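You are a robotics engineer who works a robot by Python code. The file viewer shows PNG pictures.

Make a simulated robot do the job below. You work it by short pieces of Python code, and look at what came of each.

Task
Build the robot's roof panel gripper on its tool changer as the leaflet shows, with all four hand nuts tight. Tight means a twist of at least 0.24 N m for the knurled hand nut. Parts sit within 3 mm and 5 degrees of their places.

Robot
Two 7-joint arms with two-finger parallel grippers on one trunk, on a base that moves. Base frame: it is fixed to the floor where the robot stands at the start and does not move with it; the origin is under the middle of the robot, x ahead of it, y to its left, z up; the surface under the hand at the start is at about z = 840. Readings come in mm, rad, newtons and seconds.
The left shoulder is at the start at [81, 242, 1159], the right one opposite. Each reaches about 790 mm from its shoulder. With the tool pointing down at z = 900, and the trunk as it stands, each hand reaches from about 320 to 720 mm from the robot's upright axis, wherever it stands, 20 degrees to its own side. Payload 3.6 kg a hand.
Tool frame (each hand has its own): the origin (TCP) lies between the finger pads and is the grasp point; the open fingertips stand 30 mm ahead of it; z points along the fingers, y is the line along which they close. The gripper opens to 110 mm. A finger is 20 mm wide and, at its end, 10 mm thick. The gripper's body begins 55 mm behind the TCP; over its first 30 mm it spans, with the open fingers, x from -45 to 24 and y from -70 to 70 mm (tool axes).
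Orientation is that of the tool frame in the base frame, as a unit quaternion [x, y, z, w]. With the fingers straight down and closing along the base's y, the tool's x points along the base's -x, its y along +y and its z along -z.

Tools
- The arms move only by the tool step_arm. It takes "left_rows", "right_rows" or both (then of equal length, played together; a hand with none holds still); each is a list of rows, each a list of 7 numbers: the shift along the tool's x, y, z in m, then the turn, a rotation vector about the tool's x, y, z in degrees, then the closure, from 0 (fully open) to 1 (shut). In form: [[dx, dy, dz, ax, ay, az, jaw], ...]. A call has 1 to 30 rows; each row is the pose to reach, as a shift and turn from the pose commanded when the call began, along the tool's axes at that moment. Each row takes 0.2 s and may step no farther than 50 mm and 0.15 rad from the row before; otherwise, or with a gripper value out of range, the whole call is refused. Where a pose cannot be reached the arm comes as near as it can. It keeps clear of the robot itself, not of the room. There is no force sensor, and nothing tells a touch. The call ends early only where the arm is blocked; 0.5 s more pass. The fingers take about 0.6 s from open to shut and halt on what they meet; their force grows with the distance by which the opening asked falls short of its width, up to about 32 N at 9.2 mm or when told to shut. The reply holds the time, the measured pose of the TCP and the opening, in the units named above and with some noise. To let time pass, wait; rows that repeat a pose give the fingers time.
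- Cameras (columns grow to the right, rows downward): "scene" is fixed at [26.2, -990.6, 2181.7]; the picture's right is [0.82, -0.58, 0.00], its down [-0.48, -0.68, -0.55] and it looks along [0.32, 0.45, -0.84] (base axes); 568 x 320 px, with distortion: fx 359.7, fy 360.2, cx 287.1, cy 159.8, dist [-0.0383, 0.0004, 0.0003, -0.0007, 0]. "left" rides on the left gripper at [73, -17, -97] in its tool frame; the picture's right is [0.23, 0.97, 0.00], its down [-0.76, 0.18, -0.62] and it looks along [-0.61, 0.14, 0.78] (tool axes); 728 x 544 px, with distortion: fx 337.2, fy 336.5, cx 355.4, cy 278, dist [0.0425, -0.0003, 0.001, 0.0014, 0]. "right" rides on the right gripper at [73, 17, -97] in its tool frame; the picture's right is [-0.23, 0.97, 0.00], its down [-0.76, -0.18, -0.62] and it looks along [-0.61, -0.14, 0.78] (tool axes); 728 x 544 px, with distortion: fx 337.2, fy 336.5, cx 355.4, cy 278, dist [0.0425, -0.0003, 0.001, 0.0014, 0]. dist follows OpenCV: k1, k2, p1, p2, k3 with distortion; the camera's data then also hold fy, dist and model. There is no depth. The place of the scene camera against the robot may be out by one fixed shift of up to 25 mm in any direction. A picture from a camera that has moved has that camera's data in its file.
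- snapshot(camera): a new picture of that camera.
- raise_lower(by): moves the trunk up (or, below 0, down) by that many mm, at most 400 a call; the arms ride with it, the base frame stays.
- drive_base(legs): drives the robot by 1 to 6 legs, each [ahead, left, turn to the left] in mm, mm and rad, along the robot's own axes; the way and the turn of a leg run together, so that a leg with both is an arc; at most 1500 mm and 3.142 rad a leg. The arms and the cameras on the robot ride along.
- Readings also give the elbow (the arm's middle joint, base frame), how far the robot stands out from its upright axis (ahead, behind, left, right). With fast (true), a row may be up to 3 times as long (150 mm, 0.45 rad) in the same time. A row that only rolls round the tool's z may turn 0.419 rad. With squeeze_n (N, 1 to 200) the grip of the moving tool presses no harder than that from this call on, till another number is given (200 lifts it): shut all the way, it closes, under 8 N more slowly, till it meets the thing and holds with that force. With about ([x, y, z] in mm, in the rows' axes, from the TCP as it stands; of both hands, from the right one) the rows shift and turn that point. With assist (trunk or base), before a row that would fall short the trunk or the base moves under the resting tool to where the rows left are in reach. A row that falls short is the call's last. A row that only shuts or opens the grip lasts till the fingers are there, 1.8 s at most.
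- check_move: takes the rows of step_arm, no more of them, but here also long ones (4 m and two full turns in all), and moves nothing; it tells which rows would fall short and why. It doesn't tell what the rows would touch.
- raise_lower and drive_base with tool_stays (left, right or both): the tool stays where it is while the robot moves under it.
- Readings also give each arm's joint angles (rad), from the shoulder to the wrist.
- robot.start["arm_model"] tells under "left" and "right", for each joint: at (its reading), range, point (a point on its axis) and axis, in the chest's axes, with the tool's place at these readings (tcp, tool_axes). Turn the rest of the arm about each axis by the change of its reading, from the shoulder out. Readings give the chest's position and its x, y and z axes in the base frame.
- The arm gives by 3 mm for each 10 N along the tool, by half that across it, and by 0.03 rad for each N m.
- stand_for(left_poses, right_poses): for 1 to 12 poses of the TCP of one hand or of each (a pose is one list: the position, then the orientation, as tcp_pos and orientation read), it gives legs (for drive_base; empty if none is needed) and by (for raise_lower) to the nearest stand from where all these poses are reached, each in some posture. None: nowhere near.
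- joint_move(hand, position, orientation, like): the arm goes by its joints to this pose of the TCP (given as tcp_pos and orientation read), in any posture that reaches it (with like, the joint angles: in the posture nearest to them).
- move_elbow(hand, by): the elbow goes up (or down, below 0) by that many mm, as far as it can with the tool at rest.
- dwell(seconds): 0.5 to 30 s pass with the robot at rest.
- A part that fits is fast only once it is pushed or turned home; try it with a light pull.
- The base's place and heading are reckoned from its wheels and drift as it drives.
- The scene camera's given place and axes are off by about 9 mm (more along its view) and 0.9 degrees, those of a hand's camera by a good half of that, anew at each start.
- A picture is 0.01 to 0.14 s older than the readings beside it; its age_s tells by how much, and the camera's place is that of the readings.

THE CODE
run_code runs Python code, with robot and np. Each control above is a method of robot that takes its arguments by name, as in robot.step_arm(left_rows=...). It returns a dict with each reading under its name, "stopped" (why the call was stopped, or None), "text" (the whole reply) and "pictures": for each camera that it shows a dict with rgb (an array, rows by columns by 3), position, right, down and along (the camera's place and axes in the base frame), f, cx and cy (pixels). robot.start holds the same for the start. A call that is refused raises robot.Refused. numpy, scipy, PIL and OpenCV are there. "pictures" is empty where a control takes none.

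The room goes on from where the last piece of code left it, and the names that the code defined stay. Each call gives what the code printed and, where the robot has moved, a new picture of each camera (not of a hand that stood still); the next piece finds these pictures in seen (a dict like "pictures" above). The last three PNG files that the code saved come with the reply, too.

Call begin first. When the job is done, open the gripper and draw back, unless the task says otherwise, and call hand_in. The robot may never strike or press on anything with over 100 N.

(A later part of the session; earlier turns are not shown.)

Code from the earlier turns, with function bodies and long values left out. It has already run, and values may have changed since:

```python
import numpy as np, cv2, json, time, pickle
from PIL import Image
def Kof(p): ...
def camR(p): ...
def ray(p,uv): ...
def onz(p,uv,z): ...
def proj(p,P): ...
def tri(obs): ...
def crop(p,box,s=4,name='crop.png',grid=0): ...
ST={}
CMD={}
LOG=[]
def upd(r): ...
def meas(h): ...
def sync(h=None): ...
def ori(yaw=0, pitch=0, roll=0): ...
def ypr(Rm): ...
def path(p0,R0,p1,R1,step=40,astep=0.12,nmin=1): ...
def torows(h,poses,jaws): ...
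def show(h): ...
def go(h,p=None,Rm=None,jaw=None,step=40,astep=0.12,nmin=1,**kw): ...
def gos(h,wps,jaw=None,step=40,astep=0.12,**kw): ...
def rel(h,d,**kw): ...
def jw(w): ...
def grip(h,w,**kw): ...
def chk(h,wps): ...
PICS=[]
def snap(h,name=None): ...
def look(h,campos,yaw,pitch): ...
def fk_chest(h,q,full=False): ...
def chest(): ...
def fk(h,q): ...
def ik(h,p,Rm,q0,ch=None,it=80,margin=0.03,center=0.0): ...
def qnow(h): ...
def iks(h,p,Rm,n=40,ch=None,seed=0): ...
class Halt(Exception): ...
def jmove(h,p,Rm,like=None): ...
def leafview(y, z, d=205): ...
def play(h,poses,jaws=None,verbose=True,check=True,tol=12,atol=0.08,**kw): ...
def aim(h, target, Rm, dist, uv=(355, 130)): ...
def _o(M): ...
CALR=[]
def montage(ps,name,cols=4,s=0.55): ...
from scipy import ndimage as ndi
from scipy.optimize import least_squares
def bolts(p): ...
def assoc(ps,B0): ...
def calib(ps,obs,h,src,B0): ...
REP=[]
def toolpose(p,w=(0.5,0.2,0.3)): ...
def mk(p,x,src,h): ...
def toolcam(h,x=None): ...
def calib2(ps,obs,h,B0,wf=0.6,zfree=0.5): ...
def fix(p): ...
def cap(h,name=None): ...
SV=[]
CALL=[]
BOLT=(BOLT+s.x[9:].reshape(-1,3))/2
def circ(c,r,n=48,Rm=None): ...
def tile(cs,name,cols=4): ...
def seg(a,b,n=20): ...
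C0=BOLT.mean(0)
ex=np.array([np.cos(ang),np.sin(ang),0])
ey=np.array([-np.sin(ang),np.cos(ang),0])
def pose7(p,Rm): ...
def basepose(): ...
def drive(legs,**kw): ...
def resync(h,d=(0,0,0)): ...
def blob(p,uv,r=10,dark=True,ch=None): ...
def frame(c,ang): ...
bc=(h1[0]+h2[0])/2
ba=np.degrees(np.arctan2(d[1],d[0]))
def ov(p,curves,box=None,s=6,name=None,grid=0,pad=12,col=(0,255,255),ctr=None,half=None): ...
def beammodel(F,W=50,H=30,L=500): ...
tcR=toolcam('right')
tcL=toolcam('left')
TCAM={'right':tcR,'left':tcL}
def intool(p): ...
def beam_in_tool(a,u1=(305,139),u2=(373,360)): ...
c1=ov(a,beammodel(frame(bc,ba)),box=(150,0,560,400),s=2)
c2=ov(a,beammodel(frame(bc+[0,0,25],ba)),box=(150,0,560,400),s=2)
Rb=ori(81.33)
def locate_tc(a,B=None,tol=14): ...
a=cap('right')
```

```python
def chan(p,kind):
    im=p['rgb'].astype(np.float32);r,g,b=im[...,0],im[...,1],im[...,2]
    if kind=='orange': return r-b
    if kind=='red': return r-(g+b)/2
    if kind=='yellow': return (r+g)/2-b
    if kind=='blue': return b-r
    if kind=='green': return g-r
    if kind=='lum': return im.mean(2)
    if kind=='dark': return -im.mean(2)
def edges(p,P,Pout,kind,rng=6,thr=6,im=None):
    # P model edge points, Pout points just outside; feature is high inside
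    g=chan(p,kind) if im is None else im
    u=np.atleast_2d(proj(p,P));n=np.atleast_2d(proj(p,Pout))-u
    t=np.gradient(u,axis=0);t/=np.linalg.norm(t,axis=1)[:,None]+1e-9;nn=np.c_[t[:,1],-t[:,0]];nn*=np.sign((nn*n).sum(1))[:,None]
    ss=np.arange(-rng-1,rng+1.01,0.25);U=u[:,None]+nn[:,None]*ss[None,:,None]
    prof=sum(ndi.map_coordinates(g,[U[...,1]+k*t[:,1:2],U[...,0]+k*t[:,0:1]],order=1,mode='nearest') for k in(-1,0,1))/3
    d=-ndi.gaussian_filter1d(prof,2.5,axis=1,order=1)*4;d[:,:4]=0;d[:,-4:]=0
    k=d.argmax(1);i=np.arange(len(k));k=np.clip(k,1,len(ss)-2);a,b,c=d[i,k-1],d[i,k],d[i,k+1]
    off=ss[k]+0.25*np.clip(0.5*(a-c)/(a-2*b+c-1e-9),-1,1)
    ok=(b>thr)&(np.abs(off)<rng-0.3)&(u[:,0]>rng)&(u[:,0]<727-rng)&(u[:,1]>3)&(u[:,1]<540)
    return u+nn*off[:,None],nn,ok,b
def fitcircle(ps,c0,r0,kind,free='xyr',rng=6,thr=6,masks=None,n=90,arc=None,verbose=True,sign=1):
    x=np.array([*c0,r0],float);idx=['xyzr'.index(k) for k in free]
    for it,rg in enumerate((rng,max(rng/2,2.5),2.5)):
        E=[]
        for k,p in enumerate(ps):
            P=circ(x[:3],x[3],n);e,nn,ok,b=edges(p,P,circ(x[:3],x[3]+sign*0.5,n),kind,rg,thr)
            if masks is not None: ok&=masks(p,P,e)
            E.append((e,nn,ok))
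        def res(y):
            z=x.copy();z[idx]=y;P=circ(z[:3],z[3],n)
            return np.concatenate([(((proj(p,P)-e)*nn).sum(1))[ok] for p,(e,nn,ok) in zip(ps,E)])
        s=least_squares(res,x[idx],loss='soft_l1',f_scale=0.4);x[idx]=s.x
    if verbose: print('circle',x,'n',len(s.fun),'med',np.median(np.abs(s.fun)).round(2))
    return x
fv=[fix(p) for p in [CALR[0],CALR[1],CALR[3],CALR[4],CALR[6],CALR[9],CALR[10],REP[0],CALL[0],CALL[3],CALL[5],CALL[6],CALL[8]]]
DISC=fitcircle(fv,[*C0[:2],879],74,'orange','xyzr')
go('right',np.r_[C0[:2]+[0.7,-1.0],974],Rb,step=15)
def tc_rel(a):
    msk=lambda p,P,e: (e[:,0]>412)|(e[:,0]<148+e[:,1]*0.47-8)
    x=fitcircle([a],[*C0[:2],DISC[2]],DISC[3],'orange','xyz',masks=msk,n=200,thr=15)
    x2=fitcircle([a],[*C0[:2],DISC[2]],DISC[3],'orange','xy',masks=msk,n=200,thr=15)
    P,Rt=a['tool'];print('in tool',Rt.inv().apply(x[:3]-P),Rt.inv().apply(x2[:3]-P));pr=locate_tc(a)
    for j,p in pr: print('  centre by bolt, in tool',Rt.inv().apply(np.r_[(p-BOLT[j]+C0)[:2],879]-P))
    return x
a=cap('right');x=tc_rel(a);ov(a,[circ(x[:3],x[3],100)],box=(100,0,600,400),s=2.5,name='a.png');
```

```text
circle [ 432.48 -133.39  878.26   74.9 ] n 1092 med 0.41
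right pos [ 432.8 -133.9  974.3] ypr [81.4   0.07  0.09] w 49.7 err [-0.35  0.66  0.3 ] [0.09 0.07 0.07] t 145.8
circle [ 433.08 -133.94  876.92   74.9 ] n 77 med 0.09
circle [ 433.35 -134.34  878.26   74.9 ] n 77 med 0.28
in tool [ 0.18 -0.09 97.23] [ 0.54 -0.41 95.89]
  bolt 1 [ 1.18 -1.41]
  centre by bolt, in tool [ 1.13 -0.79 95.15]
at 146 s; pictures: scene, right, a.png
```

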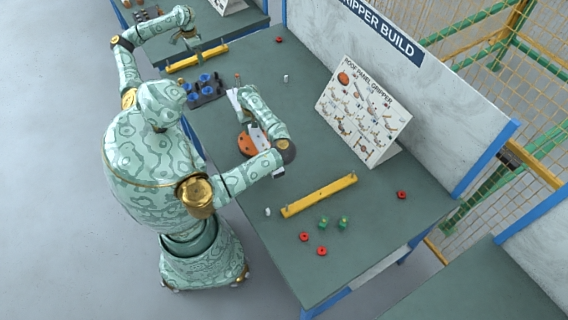

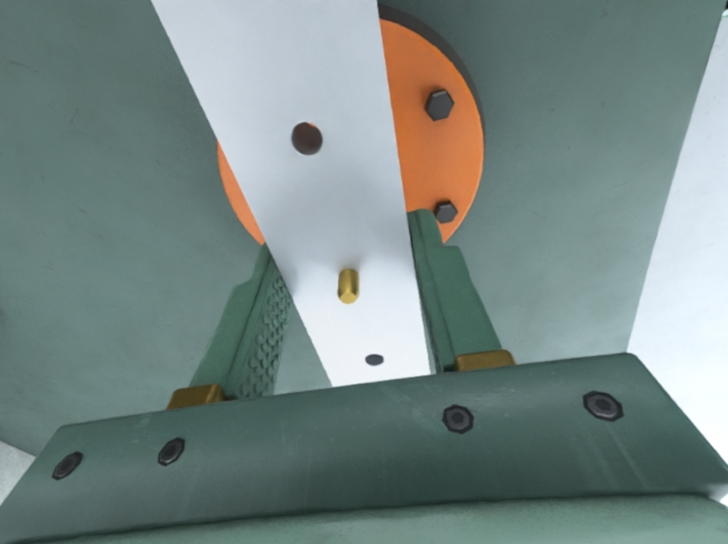

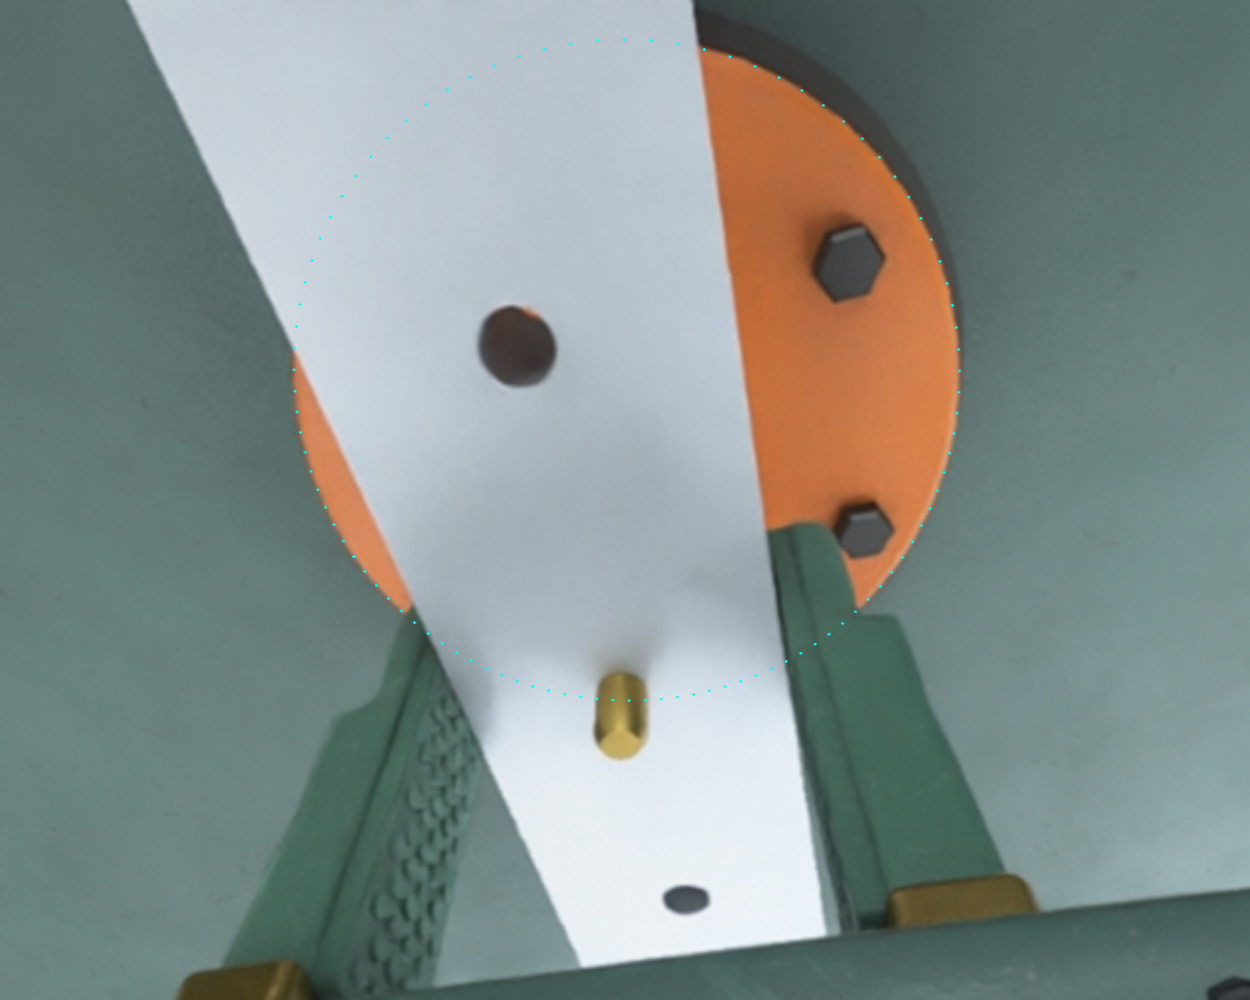

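```python
def lag(h,a=None):
    a=a or snap(h); P,Rt=toolpose(a,(0,.5,.5)); return P-CMD[h][0],np.degrees((Rt*CMD[h][1].inv()).as_rotvec())
def descend(h,zs,lim=2.8,cb=None,xy=None):
    for z in zs:
        p=CMD[h][0].copy();p[2]=z
        if xy is not None:p[:2]=xy
        go(h,p,verbose=False,step=10); a=cap(h); e,er=lag(h,a)
        print('z %.1f'%z,'lag',e,er,'w',ST[h+'_gripper_width'],cb(a) if cb else '')
        if e[2]>lim: print('resting');return False
    return True
rel('right',0.6*ex-0.3*ey+[0,0,-4])
def cb(a):
    t=intool(a);return blob(t,(306,138),22),blob(t,(374,359),14)
descend('right',[967,964,961,958,954],cb=cb)
```

```text
right pos [ 434.4 -134.8  970.1] ypr [81.4   0.07  0.09] w 49.7 err [0.7  0.15 0.1 ] [0.09 0.07 0.07] t 146.3
z 967.0 lag [-0.83 -0.86 -0.35] [ 0.33 -0.08  0.2 ] w 49.7 (array([306.54, 138.43]), array([374.06, 359.25]))
z 964.0 lag [-1.25 -1.85 -2.15] [0.45 0.14 0.32] w 49.7 (array([306.49, 138.39]), array([374.12, 359.22]))
z 961.0 lag [-1.98 -1.23 -0.54] [0.38 0.07 0.32] w 49.7 (array([306.51, 138.29]), array([374.07, 359.23]))
z 958.0 lag [-1.22 -2.03 -1.7 ] [ 0.27 -0.12  0.22] w 49.7 (array([306.6 , 138.25]), array([374.07, 359.25]))
z 954.0 lag [-2.04 -1.61 -0.47] [ 0.26 -0.15  0.21] w 49.7 (array([306.6 , 138.28]), array([374.06, 359.22]))
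at 150 s; pictures: scene, right
```

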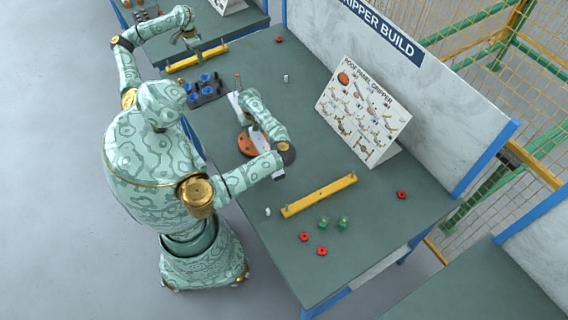

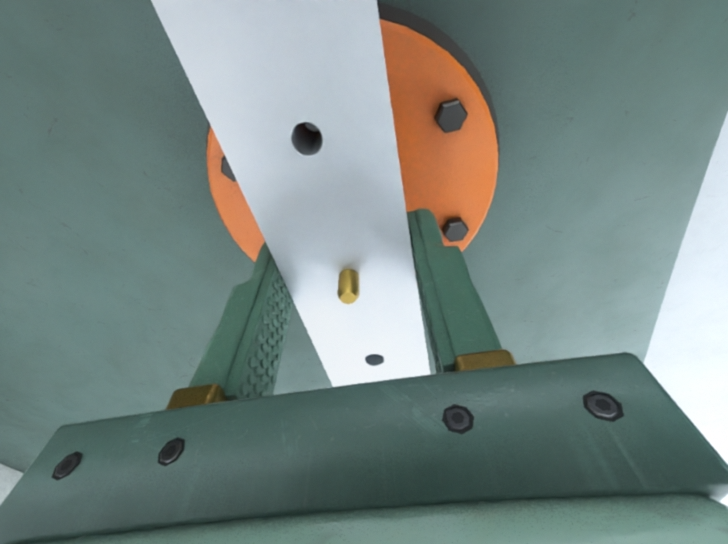

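```python
a=cap('right');tc_rel(a)
descend('right',[946,938,930,923,919,917,915],cb=cb)
a=cap('right');tc_rel(a)
```

```text
circle [ 432.42 -134.06  878.26   74.9 ] n 89 med 0.11
circle [ 432.42 -134.06  878.26   74.9 ] n 89 med 0.11
in tool [ 0.03  1.11 76.67] [ 0.03  1.11 76.68]
  bolt 1 [ 0.33 -0.91]
  centre by bolt, in tool [ 0.39  0.69 75.94]
z 946.0 lag [-1.56 -2.25 -1.44] [ 0.31 -0.2   0.21] w 49.7 (array([305.46, 139.47]), array([374.08, 359.23]))
z 938.0 lag [-2.46 -2.62 -1.63] [ 0.26 -0.14  0.22] w 49.7 (array([305.08, 137.3 ]), array([373.63, 359.17]))
z 930.0 lag [-1.89 -2.04 -1.82] [ 0.31 -0.19  0.23] w 49.7 (array([306.57, 137.48]), array([373.8 , 360.53]))
z 923.0 lag [-1.88 -2.61 -1.37] [ 0.31 -0.2   0.21] w 49.7 (array([306.  , 142.08]), array([374.18, 361.57]))
z 919.0 lag [-1.38 -1.28 -2.01] [ 0.26 -0.12  0.22] w 49.7 (array([306.25, 141.81]), array([374.36, 361.15]))
z 917.0 lag [-1.73 -1.63 -0.11] [ 0.2  -0.2   0.22] w 49.7 (array([308.12, 138.21]), array([374.27, 362.04]))
z 915.0 lag [-1.74 -1.61  1.54] [ 0.31 -0.22  0.22] w 49.7 (array([308.09, 137.95]), array([374.39, 362.07]))
circle [ 432.71 -134.    876.99   74.9 ] n 100 med 0.12
circle [ 432.73 -133.81  878.26   74.9 ] n 102 med 1.28
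in tool [-0.53  1.15 40.48] [-0.72  1.16 39.21]
  bolt 1 [ 0.93 -1.22]
  centre by bolt, in tool [ 0.14  0.37 38.47]
at 153 s; pictures: scene, right
```

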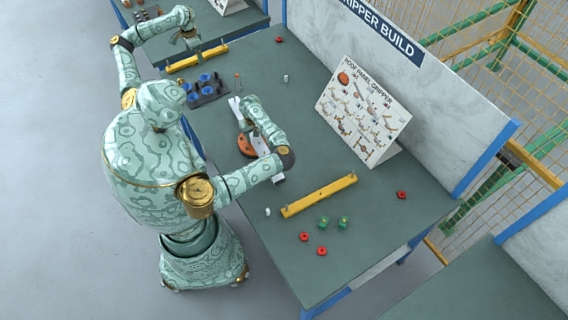

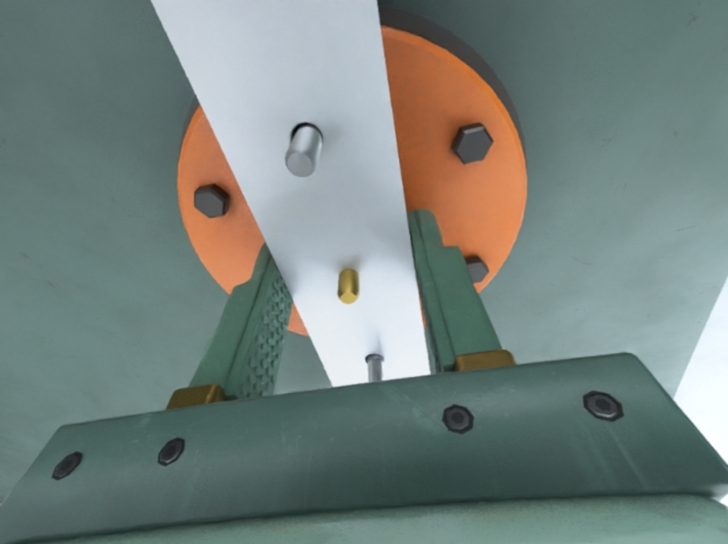

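```python
descend('right',[913],cb=cb)
go('right',np.r_[CMD['right'][0][:2]+[-1,-1],917.5])
grip('right',75)
rel('right',[0,0,70],step=25)
a=cap('right','s0.png')
go('right',np.r_[(C0-60*ey)[:2],1010],ori(81.33,0),jaw=0)
a2=cap('right')
```

```text
z 913.0 lag [-1.74 -1.61  3.2 ] [ 0.31 -0.22  0.22] w 49.7 (array([307.97, 138.27]), array([374.37, 362.2 ]))
resting
right pos [ 432.7 -136.8  918.4] ypr [81.4   0.09 -0.07] w 49.7 err [-0.   -0.85  0.9 ] [ 0.07 -0.09  0.07] t 154.3
right pos [ 433.1 -136.1  917.5] ypr [81.33 -0.    0.  ] w 74.5 err [ 0.4  -0.15  0.  ] [ 0. -0. -0.] t 155.0
right pos [ 433.  -136.4  989.4] ypr [81.4 -0.   0. ] w 74.5 err [ 0.3  -0.45  1.9 ] [ 0.   -0.    0.07] t 156.2
right pos [ 423.2 -193.7 1010.7] ypr [81.4   0.16  0.01] w 109.8 err [-0.21 -0.82  0.7 ] [ 0.16 -0.01  0.07] t 157.1
at 157 s; pictures: scene, right, s0.png
```

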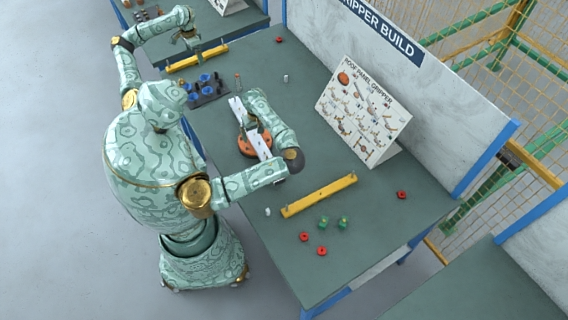

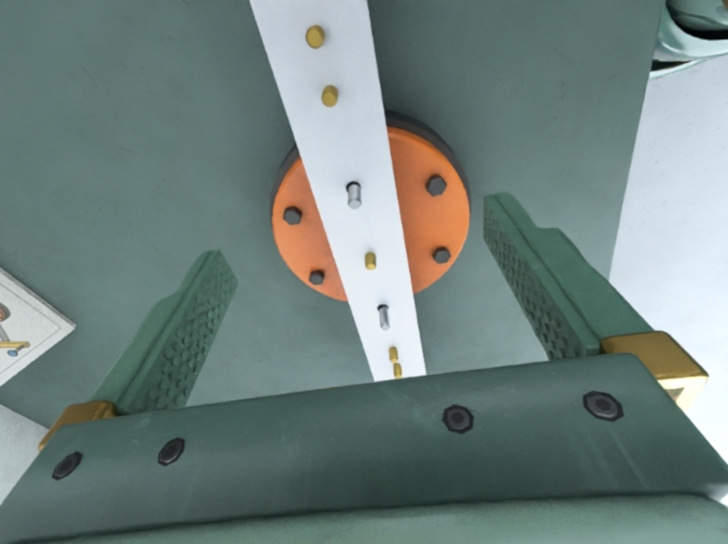

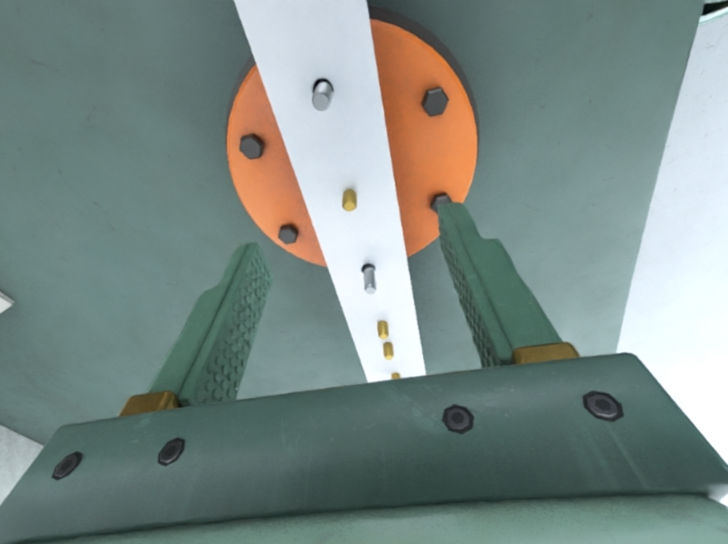

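```python
def hullpts(u,sp=2.0):
    h=cv2.convexHull(u.astype(np.float32)).reshape(-1,2).astype(float);h=np.vstack([h,h[:1]])
    L=np.r_[0,np.cumsum(np.linalg.norm(np.diff(h,axis=0),axis=1))];n=int(np.clip(L[-1]/sp,24,200));s=np.arange(n)*L[-1]/n
    k=np.clip(np.searchsorted(L,s,side='right')-1,0,len(h)-2)
    q=np.c_[np.interp(s,L,h[:,0]),np.interp(s,L,h[:,1])];t=h[k+1]-h[k];t/=np.linalg.norm(t,axis=1)[:,None]+1e-9
    nn=np.c_[t[:,1],-t[:,0]];nn*=np.sign(((q-h.mean(0))*nn).sum(1))[:,None];return q,nn
def edges2(g,u,nn,rng,thr,absol=False):
    t=np.c_[-nn[:,1],nn[:,0]]
    ss=np.arange(-rng-1,rng+1.01,0.25);U=u[:,None]+nn[:,None]*ss[None,:,None]
    prof=sum(ndi.map_coordinates(g,[U[...,1]+k*t[:,1:2],U[...,0]+k*t[:,0:1]],order=1,mode='nearest') for k in(-1,0,1))/3
    d=-ndi.gaussian_filter1d(prof,2.5,axis=1,order=1)*4
    if absol:d=np.abs(d)
    d[:,:4]=0;d[:,-4:]=0
    k=np.clip(d.argmax(1),1,len(ss)-2);i=np.arange(len(k));a,b,c=d[i,k-1],d[i,k],d[i,k+1]
    off=ss[k]+0.25*np.clip(0.5*(a-c)/(a-2*b+c-1e-9),-1,1)
    ok=(b>thr)&(np.abs(off)<rng-0.3)&(u[:,0]>3)&(u[:,0]<724)&(u[:,1]>3)&(u[:,1]<540)
    return u+nn*off[:,None],ok
def fingermask(p,grow=3):
    h=p['cam'];t=TCAM[h];w=p['w'];m=np.zeros((544,728),np.uint8)
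    for sg in(1,-1):
        for z0,z1,th in((5,30,10.5),(-60,10,16.5)):
            P=np.array([[x,sg*(w/2+y),z] for x in(-10,10) for y in(0,th) for z in(z0,z1)],float)
            cv2.fillConvexPoly(m,cv2.convexHull(proj(t,P).astype(np.float32)).astype(np.int32),1)
    xs=np.arange(728); yb=(424-0.1165*(xs-60)) if h=='right' else (320+0.128*(xs-70))
    m[np.arange(544)[:,None]>yb[None,:]]=1
    return cv2.dilate(m,np.ones((2*grow+1,2*grow+1),np.uint8))>0
def fithull(ps,model,x0,free,kind,rngs=(8,4,2.5),thr=5,verbose=True,absol=False,extra=None,fm=True):
    x=np.array(x0,float);free=list(free)
    G=[chan(p,kind) for p in ps];FM=[fingermask(p) if fm and 'cam' in p and p['cam']!='scene' else np.zeros((544,728),bool) for p in ps]
    for rg in rngs:
        E=[]
        for p,g,m in zip(ps,G,FM):
            q,nn=hullpts(proj(p,model(x)));e,ok=edges2(g,q,nn,rg,thr,absol)
            ok&=~m[np.clip(q[:,1],0,543).astype(int),np.clip(q[:,0],0,727).astype(int)]
            if extra: ok&=extra(p,q,nn)
            E.append((e[ok],nn[ok]))
        def res(y):
            z=x.copy();z[free]=y;P=model(z)
            return np.concatenate([(nn@proj(p,P).T).max(1)-(nn*e).sum(1) for p,(e,nn) in zip(ps,E)])
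        s=least_squares(res,x[free],loss='soft_l1',f_scale=0.4,diff_step=None,x_scale=1.0);x[free]=s.x
    if verbose: print('fit',x,'n',[len(e) for e,_ in E],'med',np.median(np.abs(s.fun)).round(2))
    return x
def cyl(x): return np.vstack([circ(x[:3],x[3],40),circ([x[0],x[1],x[2]+x[4]],x[3],40)])  # x,y,zbottom,r,h
ZT=839.5
NV=[]
for p,Rm in(([345,-600,960],ori(0)),([380,-560,950],ori(0,0,-20)),([300,-640,950],ori(0,15,0))):
    gos('right',[(np.r_[CMD['right'][0][:2],max(1000 if not NV else 0,CMD['right'][0][2])],None),(np.r_[p[:2],1000 if not NV else p[2]],Rm),(p,Rm)]);NV.append(cap('right'))
nA=fithull(NV,cyl,[347.7,-613.6,ZT,17.5,15],range(5),'red',rngs=(12,6,3,2.5))
nB0=onz(SV[1],(331.5,122.5),854.5);print(nB0)
nB=fithull(NV,cyl,[*nB0[:2],ZT,17.5,15],range(5),'red',rngs=(12,6,3,2.5))
tile([ov(v,[cyl(n)],ctr=n[:3]+[0,0,7],half=60,s=4) for n in(nA,nB) for v in NV],'a.png',3)
```

```text
right pos [ 346.4 -599.2  957.6] ypr [-0.23  0.23 -0.11] w 109.8 err [ 1.4  0.8 -2.4] [-0.11 -0.23 -0.23] t 160.9
right pos [ 379.5 -559.1  949.6] ypr [  0.    -0.   -20.04] w 109.8 err [-0.5  0.9 -0.4] [-0.04  0.    0.  ] t 162.4
right pos [ 300.5 -639.2  950.5] ypr [-0.03 14.95  0.24] w 109.8 err [0.5 0.8 0.5] [0.23 0.05 0.03] t 164.0
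fit [ 346.44 -614.13  845.73   16.6    11.32] n [79, 99, 86] med 0.22
[ 368.38 -697.83  854.5 ]
fit [ 366.68 -698.5   845.42   16.52   11.43] n [65, 81, 74] med 0.24
at 164 s; pictures: scene, right, a.png
```

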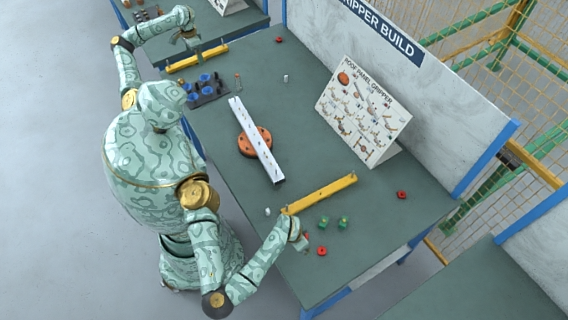

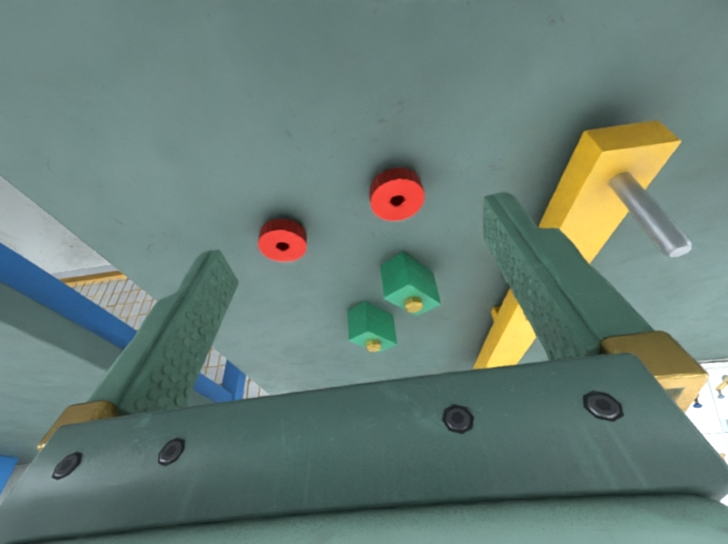

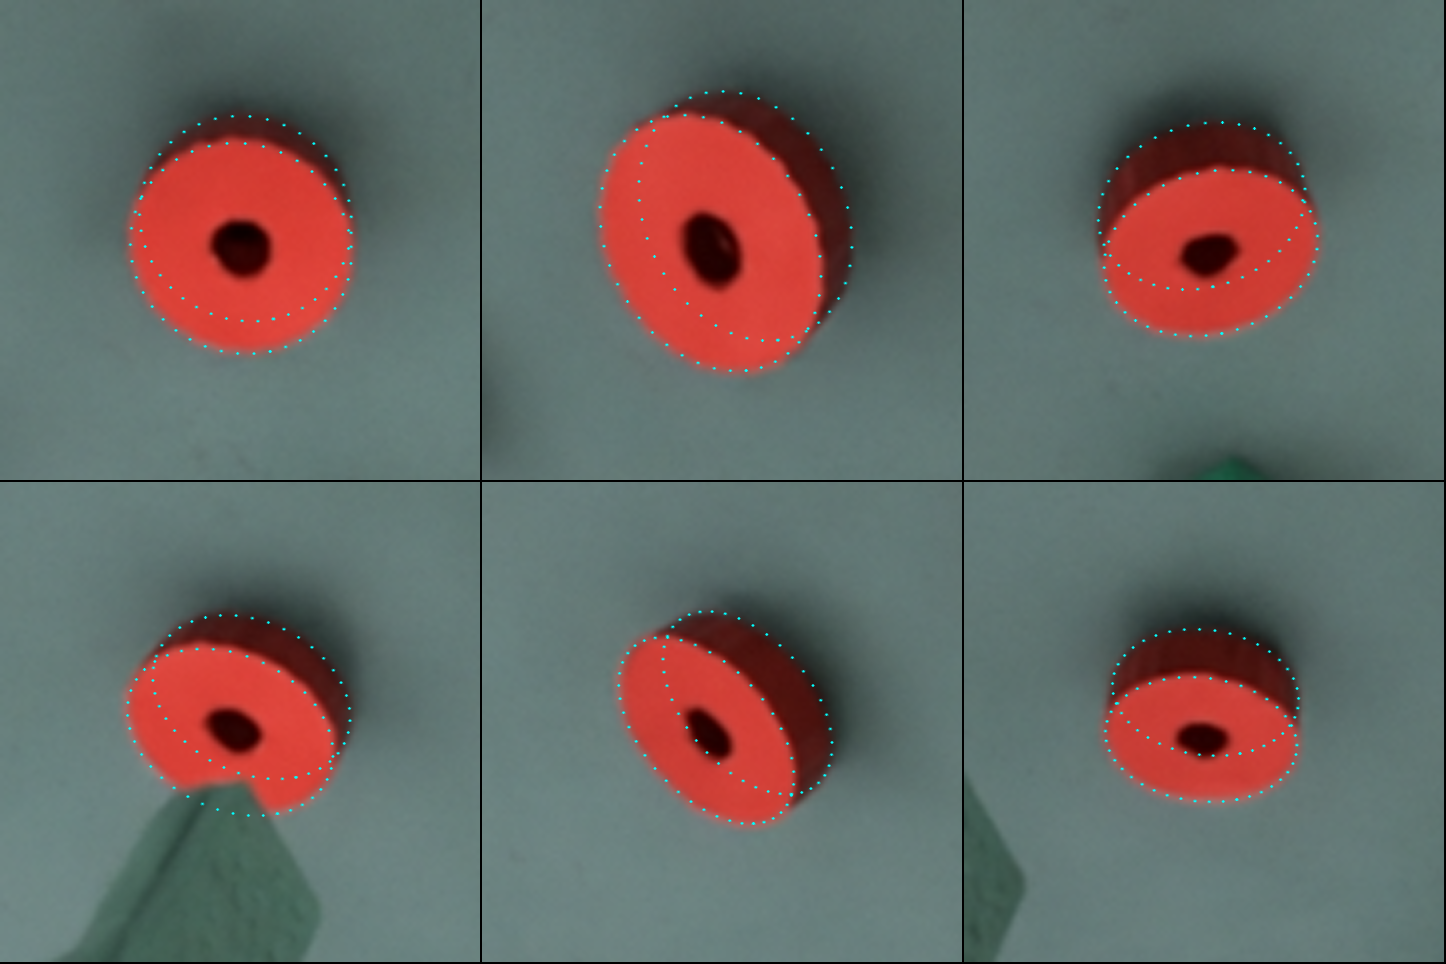

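```python
def chan2(p,kind,_c=chan):
    if kind=='R': return p['rgb'][...,0].astype(np.float32)
    if kind=='G': return p['rgb'][...,1].astype(np.float32)
    if kind=='B': return p['rgb'][...,2].astype(np.float32)
    if kind=='-R': return -p['rgb'][...,0].astype(np.float32)
    if kind=='redn':
        im=p['rgb'].astype(np.float32);return 255*(im[...,0]-im[...,1])/(im[...,0]+im[...,1]+25)
    return _c(p,kind)
chan=chan2
def disc(x): return circ(x[:3],x[3],40)
for n in(nA,nB):
    t=fithull(NV,disc,[n[0],n[1],856,17],range(4),'R',rngs=(5,3,2.5))
    t2=fithull(NV,disc,[n[0],n[1],856,4.3],range(4),'-R',rngs=(4,3,2.5))
    t3=fithull(NV,cyl,[n[0],n[1],842,17,14],range(5),'redn',rngs=(5,3,2.5))
    for v in NV: fithull([v],disc,[n[0],n[1],855,17],[0,1,2],'R',rngs=(5,3,2.5))
```

```text
fit [ 346.43 -614.15  856.86   16.86] n [85, 94, 75] med 0.25
fit [ 346.26 -614.09  856.26    4.39] n [24, 24, 24] med 0.27
fit [ 346.44 -614.17  846.11   16.76   10.83] n [91, 103, 86] med 0.28
fit [ 347.03 -614.41  854.58   17.  ] n [85] med 0.1
fit [ 346.97 -615.07  855.41   17.  ] n [94] med 0.14
fit [ 347.14 -614.24  856.21   17.  ] n [76] med 0.13
fit [ 366.61 -698.39  856.86   16.9 ] n [58, 71, 64] med 0.25
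fit [ 366.28 -698.15  856.44    4.23] n [24, 24, 24] med 0.34
fit [ 366.67 -698.5   845.39   16.56   11.44] n [66, 81, 74] med 0.26
fit [ 367.14 -699.26  855.04   17.  ] n [58] med 0.11
fit [ 367.34 -699.74  855.79   17.  ] n [71] med 0.1
fit [ 367.56 -698.92  855.89   17.  ] n [64] med 0.15
at 164 s; pictures: none, as the robot has not moved
```

```python
def totool(a,P): p,Rt=a['tool'];return Rt.inv().apply(np.array(P,float)-p)
def fromtool(a,P): p,Rt=a['tool'];return Rt.apply(np.array(P,float))+p
go('right',[346.9,-614.4,910],ori(0),jaw=jw(60))
a=cap('right');x=fithull([a],disc,[346.9,-614.4,855.5,17],[0,1,2],'R',rngs=(6,3,2.5));x=fithull([a],disc,[346.9,-614.4,855.5,17],[0,1],'R',rngs=(6,3,2.5));d=totool(a,x[:3]);print(d)
tgt=CMD['right'][0]+CMD['right'][1].apply([d[0],d[1]-0.3,0]);tgt[2]=874.5
go('right',tgt,step=15)
a=cap('right','s0.png');x=fithull([a],disc,[346.9,-614.4,855.5,17],[0,1,2],'R',rngs=(6,3,2.5));print(totool(a,x[:3]))
grip('right',0)
rel('right',[0,0,40],step=20)
def held(a,model,x0,free,kind,**kw):
    # fit in a frame at the TCP with z up (x,y = -tool x, tool y)
    t=TCAM[a['cam']];F=np.diag([-1.,1,-1]);q=dict(t,rgb=a['rgb'],cam=a['cam'],w=a['w'])
    for k in('position','right','down','along'): q[k]=F@t[k]
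    return fithull([q],model,x0,free,kind,**kw),q
a=cap('right');x,q=held(a,disc,[0,0,-19,17],[0,1,2],'R');ov(q,[disc(x)],ctr=x[:3],half=90,s=4,name='a.png');
```

```text
right pos [ 345.3 -614.1  909.3] ypr [-0.11 -0.11 -0.11] w 60.0 err [-1.6  0.3 -0.7] [-0.11  0.11 -0.11] t 165.2
numpy/_core/fromnumeric.py:3860: RuntimeWarning: Mean of empty slice.
  return _methods._mean(a, axis=axis, dtype=dtype,
numpy/_core/_methods.py:144: RuntimeWarning: invalid value encountered in scalar divide
  ret = ret.dtype.type(ret / rcount)
fit [ 346.9 -614.4  855.5   17. ] n [0] med nan
fit [ 346.9 -614.4  855.5   17. ] n [0] med nan
[-1.48  0.05 54.61]
right pos [ 348.1 -615.   873.9] ypr [-0.   -0.11 -0.11] w 60.0 err [-0.28 -0.35 -0.6 ] [-0.11  0.11  0.  ] t 166.4
fit [ 346.9 -614.4  855.5   17. ] n [0] med nan
[ 0.89  0.52 18.64]
right pos [ 349.  -614.4  872.8] ypr [-0.   -0.11 -0.11] w 0.1 err [ 0.62  0.25 -1.7 ] [-0.11  0.11  0.  ] t 166.9
right pos [ 349.3 -614.3  914.3] ypr [ 0.   -0.   -0.11] w 0.1 err [ 0.92  0.35 -0.2 ] [-0.11  0.    0.  ] t 167.8
fit [  0.   0. -19.  17.] n [0] med nan
at 168 s; pictures: scene, right, s0.png, a.png
```

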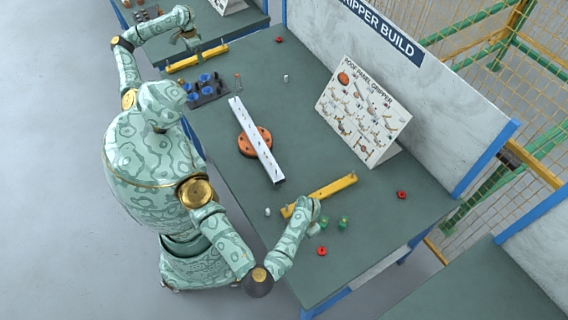

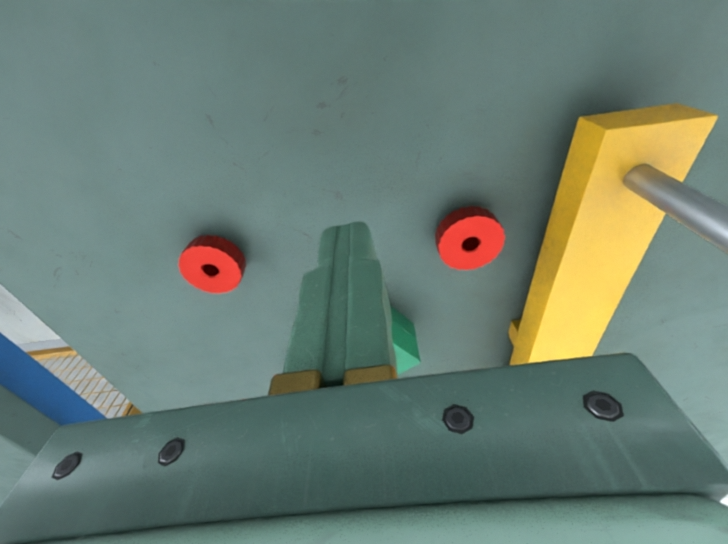

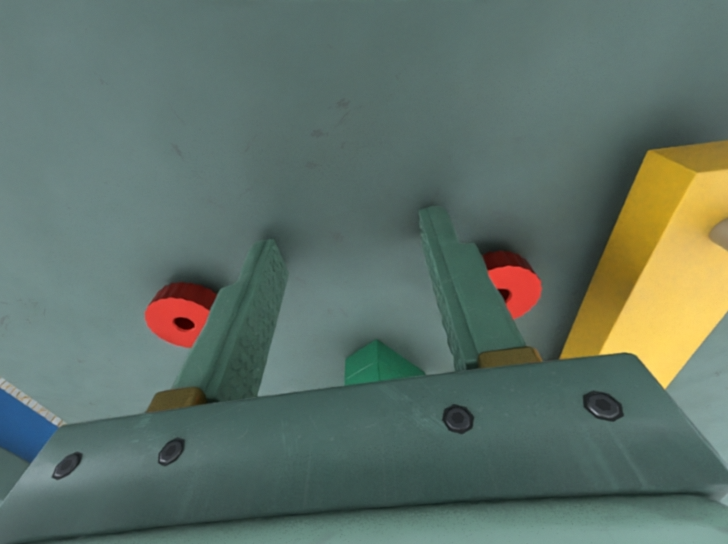

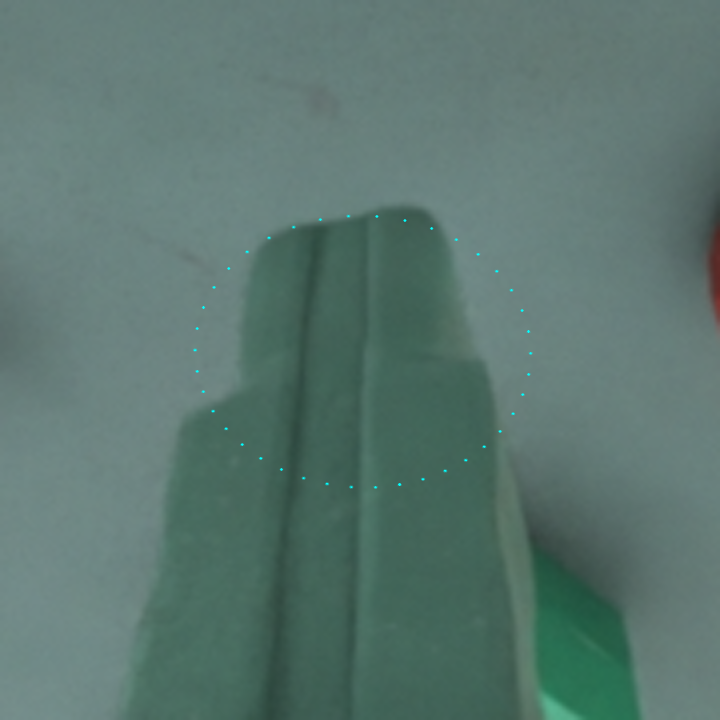

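```python
montage([PICS[-4],PICS[-3],PICS[-2],PICS[-1]],'a.png',2,1.0)
for l in LOG[-6:]: print([x for x in l.split('\n') if x.startswith(('t:','right','chest'))])
a=fix(PICS[-1]);print(onz(a,[(470,244),(210,270)],855.5))
a=fix(PICS[-3]);print(a['position'],a['tool'][0])
```

```text
['t: 162.4', 'right_tcp_pos: [379.5, -559.1, 949.6]', 'right_orientation: [0.0, 0.985, -0.174, 0.0]', 'right_gripper_width: 109.8', 'right_joint angles: [1.908, 1.299, -1.89, 2.234, 2.025, -2.107, 1.66]', 'right_elbow: [186.6, -703.6, 1174.3]', "right joints allow a turn about the tool's z of: [1.396, -4.712]", 'chest position: [56.8, -171.9, 1167.6]', 'chest axes: [[0.986, 0.0028, -0.1666], [-0.0028, 1.0, 0.0002], [0.1666, 0.0003, 0.986]]']
['t: 164.0', 'right_tcp_pos: [300.5, -639.2, 950.5]', 'right_orientation: [0.0, 0.991, 0.002, 0.13]', 'right_gripper_width: 109.8', 'right_joint angles: [1.969, 2.033, -1.838, 2.349, 1.852, -1.613, 0.82]', 'right_elbow: [-32.0, -704.1, 1130.0]', "right joints allow a turn about the tool's z of: [2.094, -4.189]", 'chest position: [57.8, -170.8, 1164.8]', 'chest axes: [[0.9859, 0.0028, -0.167], [-0.0028, 1.0, 0.0001], [0.167, 0.0004, 0.986]]']
['t: 165.2', 'right_tcp_pos: [345.3, -614.1, 909.3]', 'right_orientation: [0.001, 1.0, -0.001, -0.001]', 'right_gripper_width: 60.0', 'right_joint angles: [1.85, 1.639, -1.897, 2.131, 1.957, -1.674, 1.016]', 'right_elbow: [85.0, -724.9, 1151.6]', "right joints allow a turn about the tool's z of: [1.92, -4.014]", 'chest position: [57.3, -170.8, 1164.9]', 'chest axes: [[0.986, 0.0028, -0.1667], [-0.0028, 1.0, 0.0], [0.1667, 0.0005, 0.986]]']
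['t: 166.4', 'right_tcp_pos: [348.1, -615.0, 873.9]', 'right_orientation: [0.0, 1.0, -0.001, -0.001]', 'right_gripper_width: 60.0', 'right_joint angles: [1.777, 1.599, -1.951, 2.089, 1.84, -1.52, 0.963]', 'right_elbow: [95.6, -724.4, 1150.0]', "right joints allow a turn about the tool's z of: [1.92, -3.84]", 'chest position: [57.9, -170.7, 1164.8]', 'chest axes: [[0.9859, 0.0028, -0.1672], [-0.0028, 1.0, 0.0], [0.1672, 0.0005, 0.9859]]']
['t: 166.9', 'right_tcp_pos: [349.0, -614.4, 872.8]', 'right_orientation: [0.0, 1.0, -0.001, -0.001]', 'right_gripper_width: 0.1', 'right_joint angles: [1.777, 1.597, -1.951, 2.087, 1.838, -1.518, 0.963]', 'right_elbow: [97.3, -725.0, 1156.1]', "right joints allow a turn about the tool's z of: [1.92, -3.84]", 'chest position: [58.0, -170.8, 1164.8]', 'chest axes: [[0.9859, 0.0028, -0.1673], [-0.0028, 1.0, 0.0], [0.1673, 0.0005, 0.9859]]']
['t: 167.8', 'right_tcp_pos: [349.3, -614.3, 914.3]', 'right_orientation: [0.0, 1.0, -0.001, 0.0]', 'right_gripper_width: 0.1', 'right_joint angles: [1.822, 1.632, -1.854, 2.128, 1.97, -1.684, 1.021]', 'right_elbow: [86.8, -729.9, 1156.6]', "right joints allow a turn about the tool's z of: [1.92, -4.014]", 'chest position: [58.0, -170.8, 1164.8]', 'chest axes: [[0.9859, 0.0028, -0.1673], [-0.0029, 1.0, 0.0], [0.1673, 0.0005, 0.9859]]']
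[[ 380.75 -556.48  855.5 ]
 [ 366.25 -699.14  855.5 ]]
[ 267.48 -593.25 1002.23] [ 345.51 -614.39  910.11]
at 168 s; pictures: a.png
```

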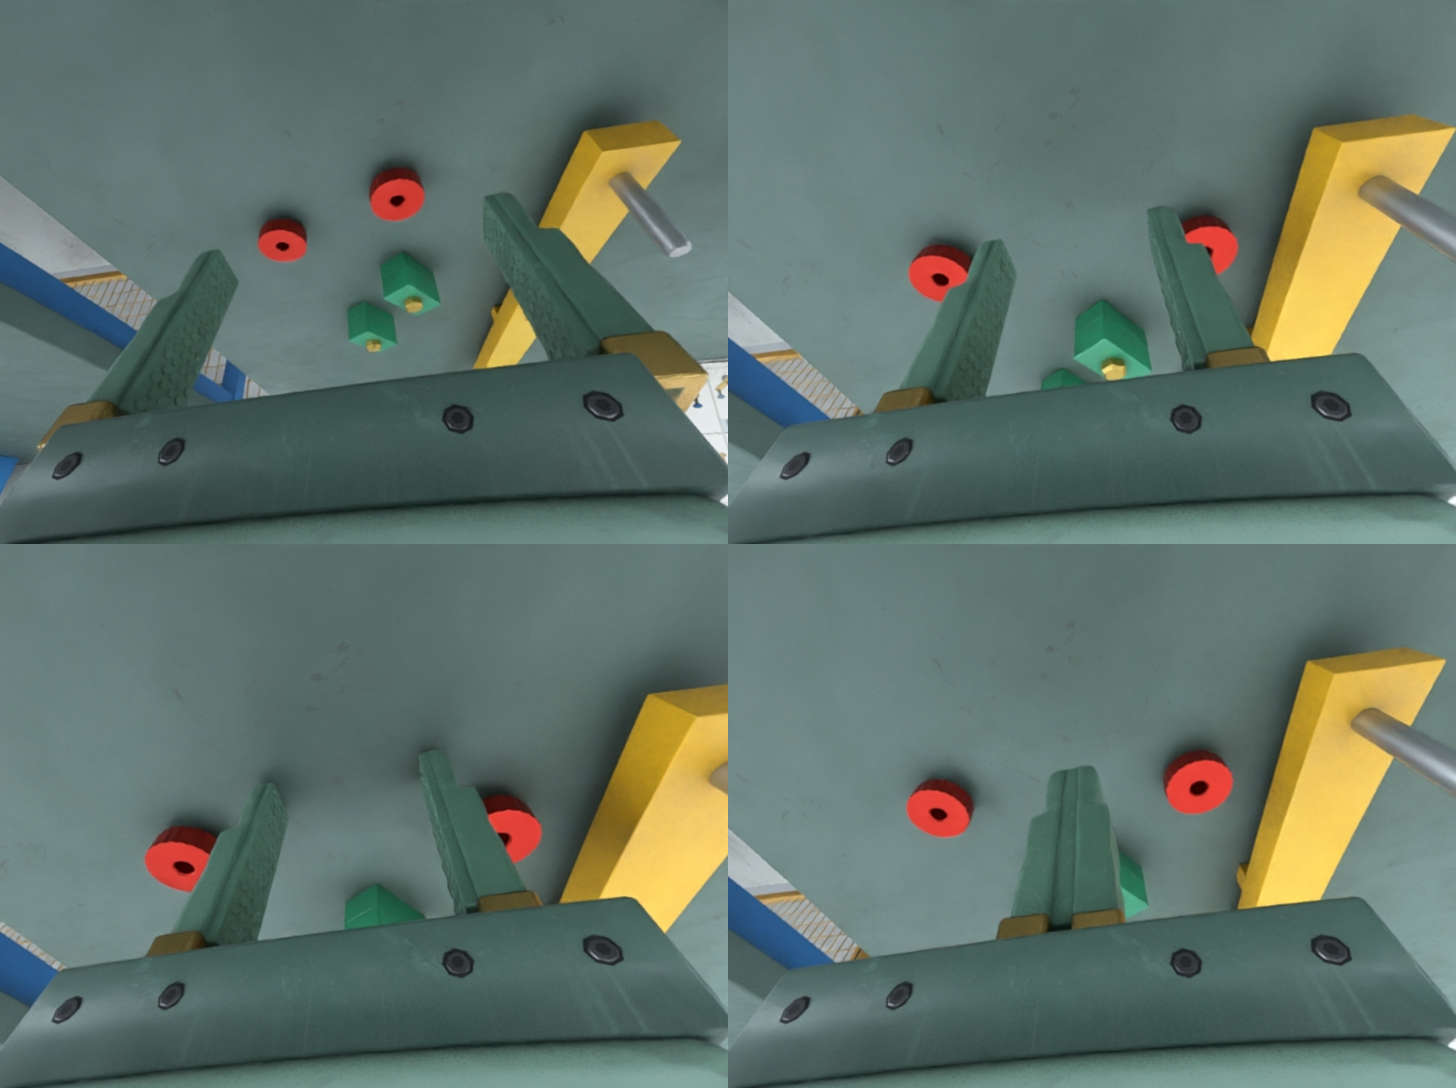

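```python
_fithull=fithull
def fithull(ps,model,x0,free,kind,rngs=(8,4,2.5),thr=5,verbose=True,absol=False,extra=None,fm=True,nmin=14,medmax=0.7):
    x=np.array(x0,float);free=list(free)
    G=[chan(p,kind) for p in ps];FM=[fingermask(p) if fm and 'cam' in p and p['cam']!='scene' else np.zeros((544,728),bool) for p in ps]
    for rg in rngs:
        E=[]
        for p,g,m in zip(ps,G,FM):
            q,nn=hullpts(proj(p,model(x)));e,ok=edges2(g,q,nn,rg,thr,absol)
            ok&=~m[np.clip(q[:,1],0,543).astype(int),np.clip(q[:,0],0,727).astype(int)]
            if extra: ok&=extra(p,q,nn)
            E.append((e[ok],nn[ok]))
        if sum(len(e) for e,_ in E)<nmin: print('!!! FIT FAILED',x0,[len(e) for e,_ in E]);raise Halt()
        def res(y):
            z=x.copy();z[free]=y;P=model(z)
            return np.concatenate([(nn@proj(p,P).T).max(1)-(nn*e).sum(1) for p,(e,nn) in zip(ps,E) if len(e)])
        s=least_squares(res,x[free],loss='soft_l1',f_scale=0.4);x[free]=s.x
    med=np.median(np.abs(s.fun))
    if verbose: print('fit',x,'n',[len(e) for e,_ in E],'med',med.round(2))
    if med>medmax: print('!!! POOR FIT',x,med);raise Halt()
    return x
def picknut(h,xy,yaw,ztop=855.5,w=56):
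    go(h,[xy[0],xy[1],max(CMD[h][0][2],ztop+60)],ori(yaw),jaw=jw(w),verbose=False)
    go(h,[xy[0],xy[1],ztop+52],verbose=False)
    a=cap(h);x=fithull([a],disc,[xy[0],xy[1],ztop,17],[0,1,2],'R',rngs=(10,6,3,2.5),nmin=40);x=fithull([a],disc,[x[0],x[1],ztop,17],[0,1],'R',rngs=(4,2.5),nmin=40);d=totool(a,x[:3]);print('in tool',d)
    tgt=CMD[h][0]+CMD[h][1].apply([d[0],d[1]-YB[h],0]);tgt[2]=ztop+19
    go(h,tgt,step=15)
    a=cap(h);x=fithull([a],disc,x,[0,1,2],'R',rngs=(8,4,2.5),nmin=40);print('in tool',totool(a,x[:3]))
    grip(h,0)
    if ST[h+'_gripper_width']<28: raise Halt()
    rel(h,[0,0,40],step=20)
    a=cap(h);x,q=held(a,disc,[0,0,-19,17],[0,1,2],'R');ov(q,[disc(x)],ctr=x[:3],half=90,s=4,name='a.png');return x
YB={'right':0.3,'left':0.0}
rel('right',[0,0,15])
hx=picknut('right',(380.7,-556.5),-60)
```

```text
right pos [ 348.6 -613.6  929.8] ypr [-0.11 -0.11 -0.  ] w 0.1 err [0.22 1.05 0.3 ] [ 0.    0.11 -0.11] t 168.3
fit [ 380.17 -556.27  856.05   17.  ] n [104] med 0.17
fit [ 380.26 -556.55  855.5    17.  ] n [104] med 0.19
in tool [-1.18  1.12 52.07]
right pos [ 382.  -556.3  874.8] ypr [-60.     0.37  -0.18] w 56.3 err [-0.    0.81  0.3 ] [-0.41 -0.03 -0.  ] t 172.3
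fit [ 380.55 -556.04  855.8    17.  ] n [119] med 0.19
in tool [ 0.71 -0.81 19.03]
right pos [ 382.2 -556.8  874.9] ypr [-60.     0.33  -0.34] w 32.8 err [0.2  0.31 0.4 ] [-0.45  0.13 -0.  ] t 173.3
right pos [ 383.1 -555.   913.9] ypr [-60.     0.33  -0.34] w 32.8 err [ 1.1   2.11 -0.6 ] [-0.45  0.13 -0.  ] t 174.2
fit [ -0.91  -0.04 -19.24  17.  ] n [75] med 0.2
at 174 s; pictures: scene, right, a.png
```

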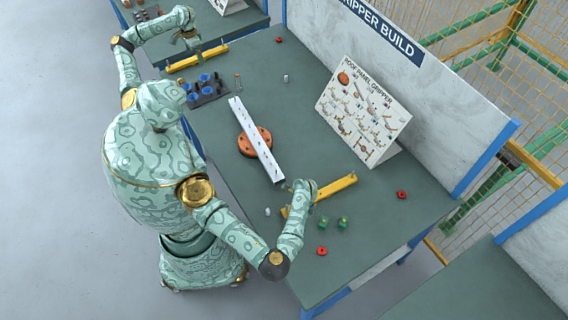

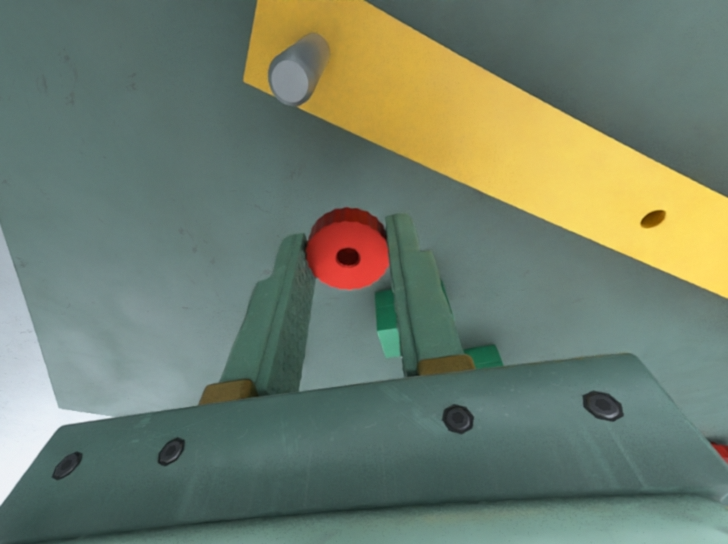

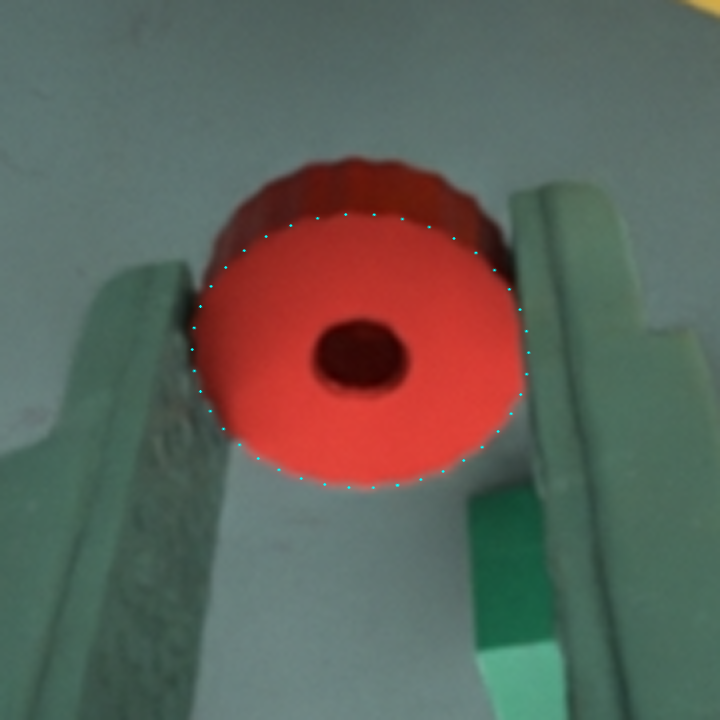

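```python
def cyltop(x): return np.vstack([circ(x[:3],x[3],40),circ([x[0],x[1],x[2]-x[4]],x[3],40)])  # x,y,ztop,r,h
a=cap('right');x,q=held(a,cyltop,[*hx[:3],17,13],[4],'redn',rngs=(5,3))
go('right',[382,-557,1000])
ASM=dict(c=np.array([432.8,-134.2]),ang=-8.67)
def A(u,v,z): # u along ex (across the beam), v along ey (along the beam)
    t=np.radians(ASM['ang']);return np.array([ASM['c'][0]+u*np.cos(t)-v*np.sin(t),ASM['c'][1]+u*np.sin(t)+v*np.cos(t),z])
for yaw in(81,170,260):
    print(yaw,[ (o[0],round(o[1],2)) for o in iks('right',A(0,-52,960),ori(yaw),n=12)][:2])
go('right',A(0,-52,1000),ori(81.33))
a=cap('right','s0.png')
ov(a,[circ(A(0,s*52,928.5),3.2,12) for s in(1,-1)]+[circ(A(0,v,z),3,12) for v in(0,104,-104,130,-130) for z in(909,921)],box=(230,0,460,390),s=3,name='a.png');
```

```text
fit [ -0.91  -0.04 -19.24  17.    10.46] n [76] med 0.27
right pos [ 380.7 -554.4 1000.2] ypr [-60.     0.33  -0.34] w 32.8 err [-1.3  2.6  0.2] [-0.45  0.13 -0.  ] t 175.2
81 [(array([ 1.81,  0.28, -1.7 ,  1.81, -2.06,  1.74,  2.72]), np.float64(0.28))]
170 [(array([ 1.73,  0.28, -1.61,  1.81,  2.14, -1.85, -0.85]), np.float64(0.69)), (array([ 1.94,  0.25, -1.85,  1.81, -1.88,  1.55,  1.23]), np.float64(0.65))]
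260 [(array([ 1.61,  0.28, -1.48,  1.81,  2.14, -2.03, -2.34]), np.float64(0.66)), (array([ 1.94,  0.25, -1.85,  1.81, -1.88,  1.56, -0.34]), np.float64(0.65))]
right pos [ 427.2 -184.7  999.4] ypr [81.08  0.15  0.17] w 32.8 err [ 2.24  0.91 -0.6 ] [ 0.17  0.15 -0.25] t 180.0
at 180 s; pictures: scene, right, s0.png, a.png
```

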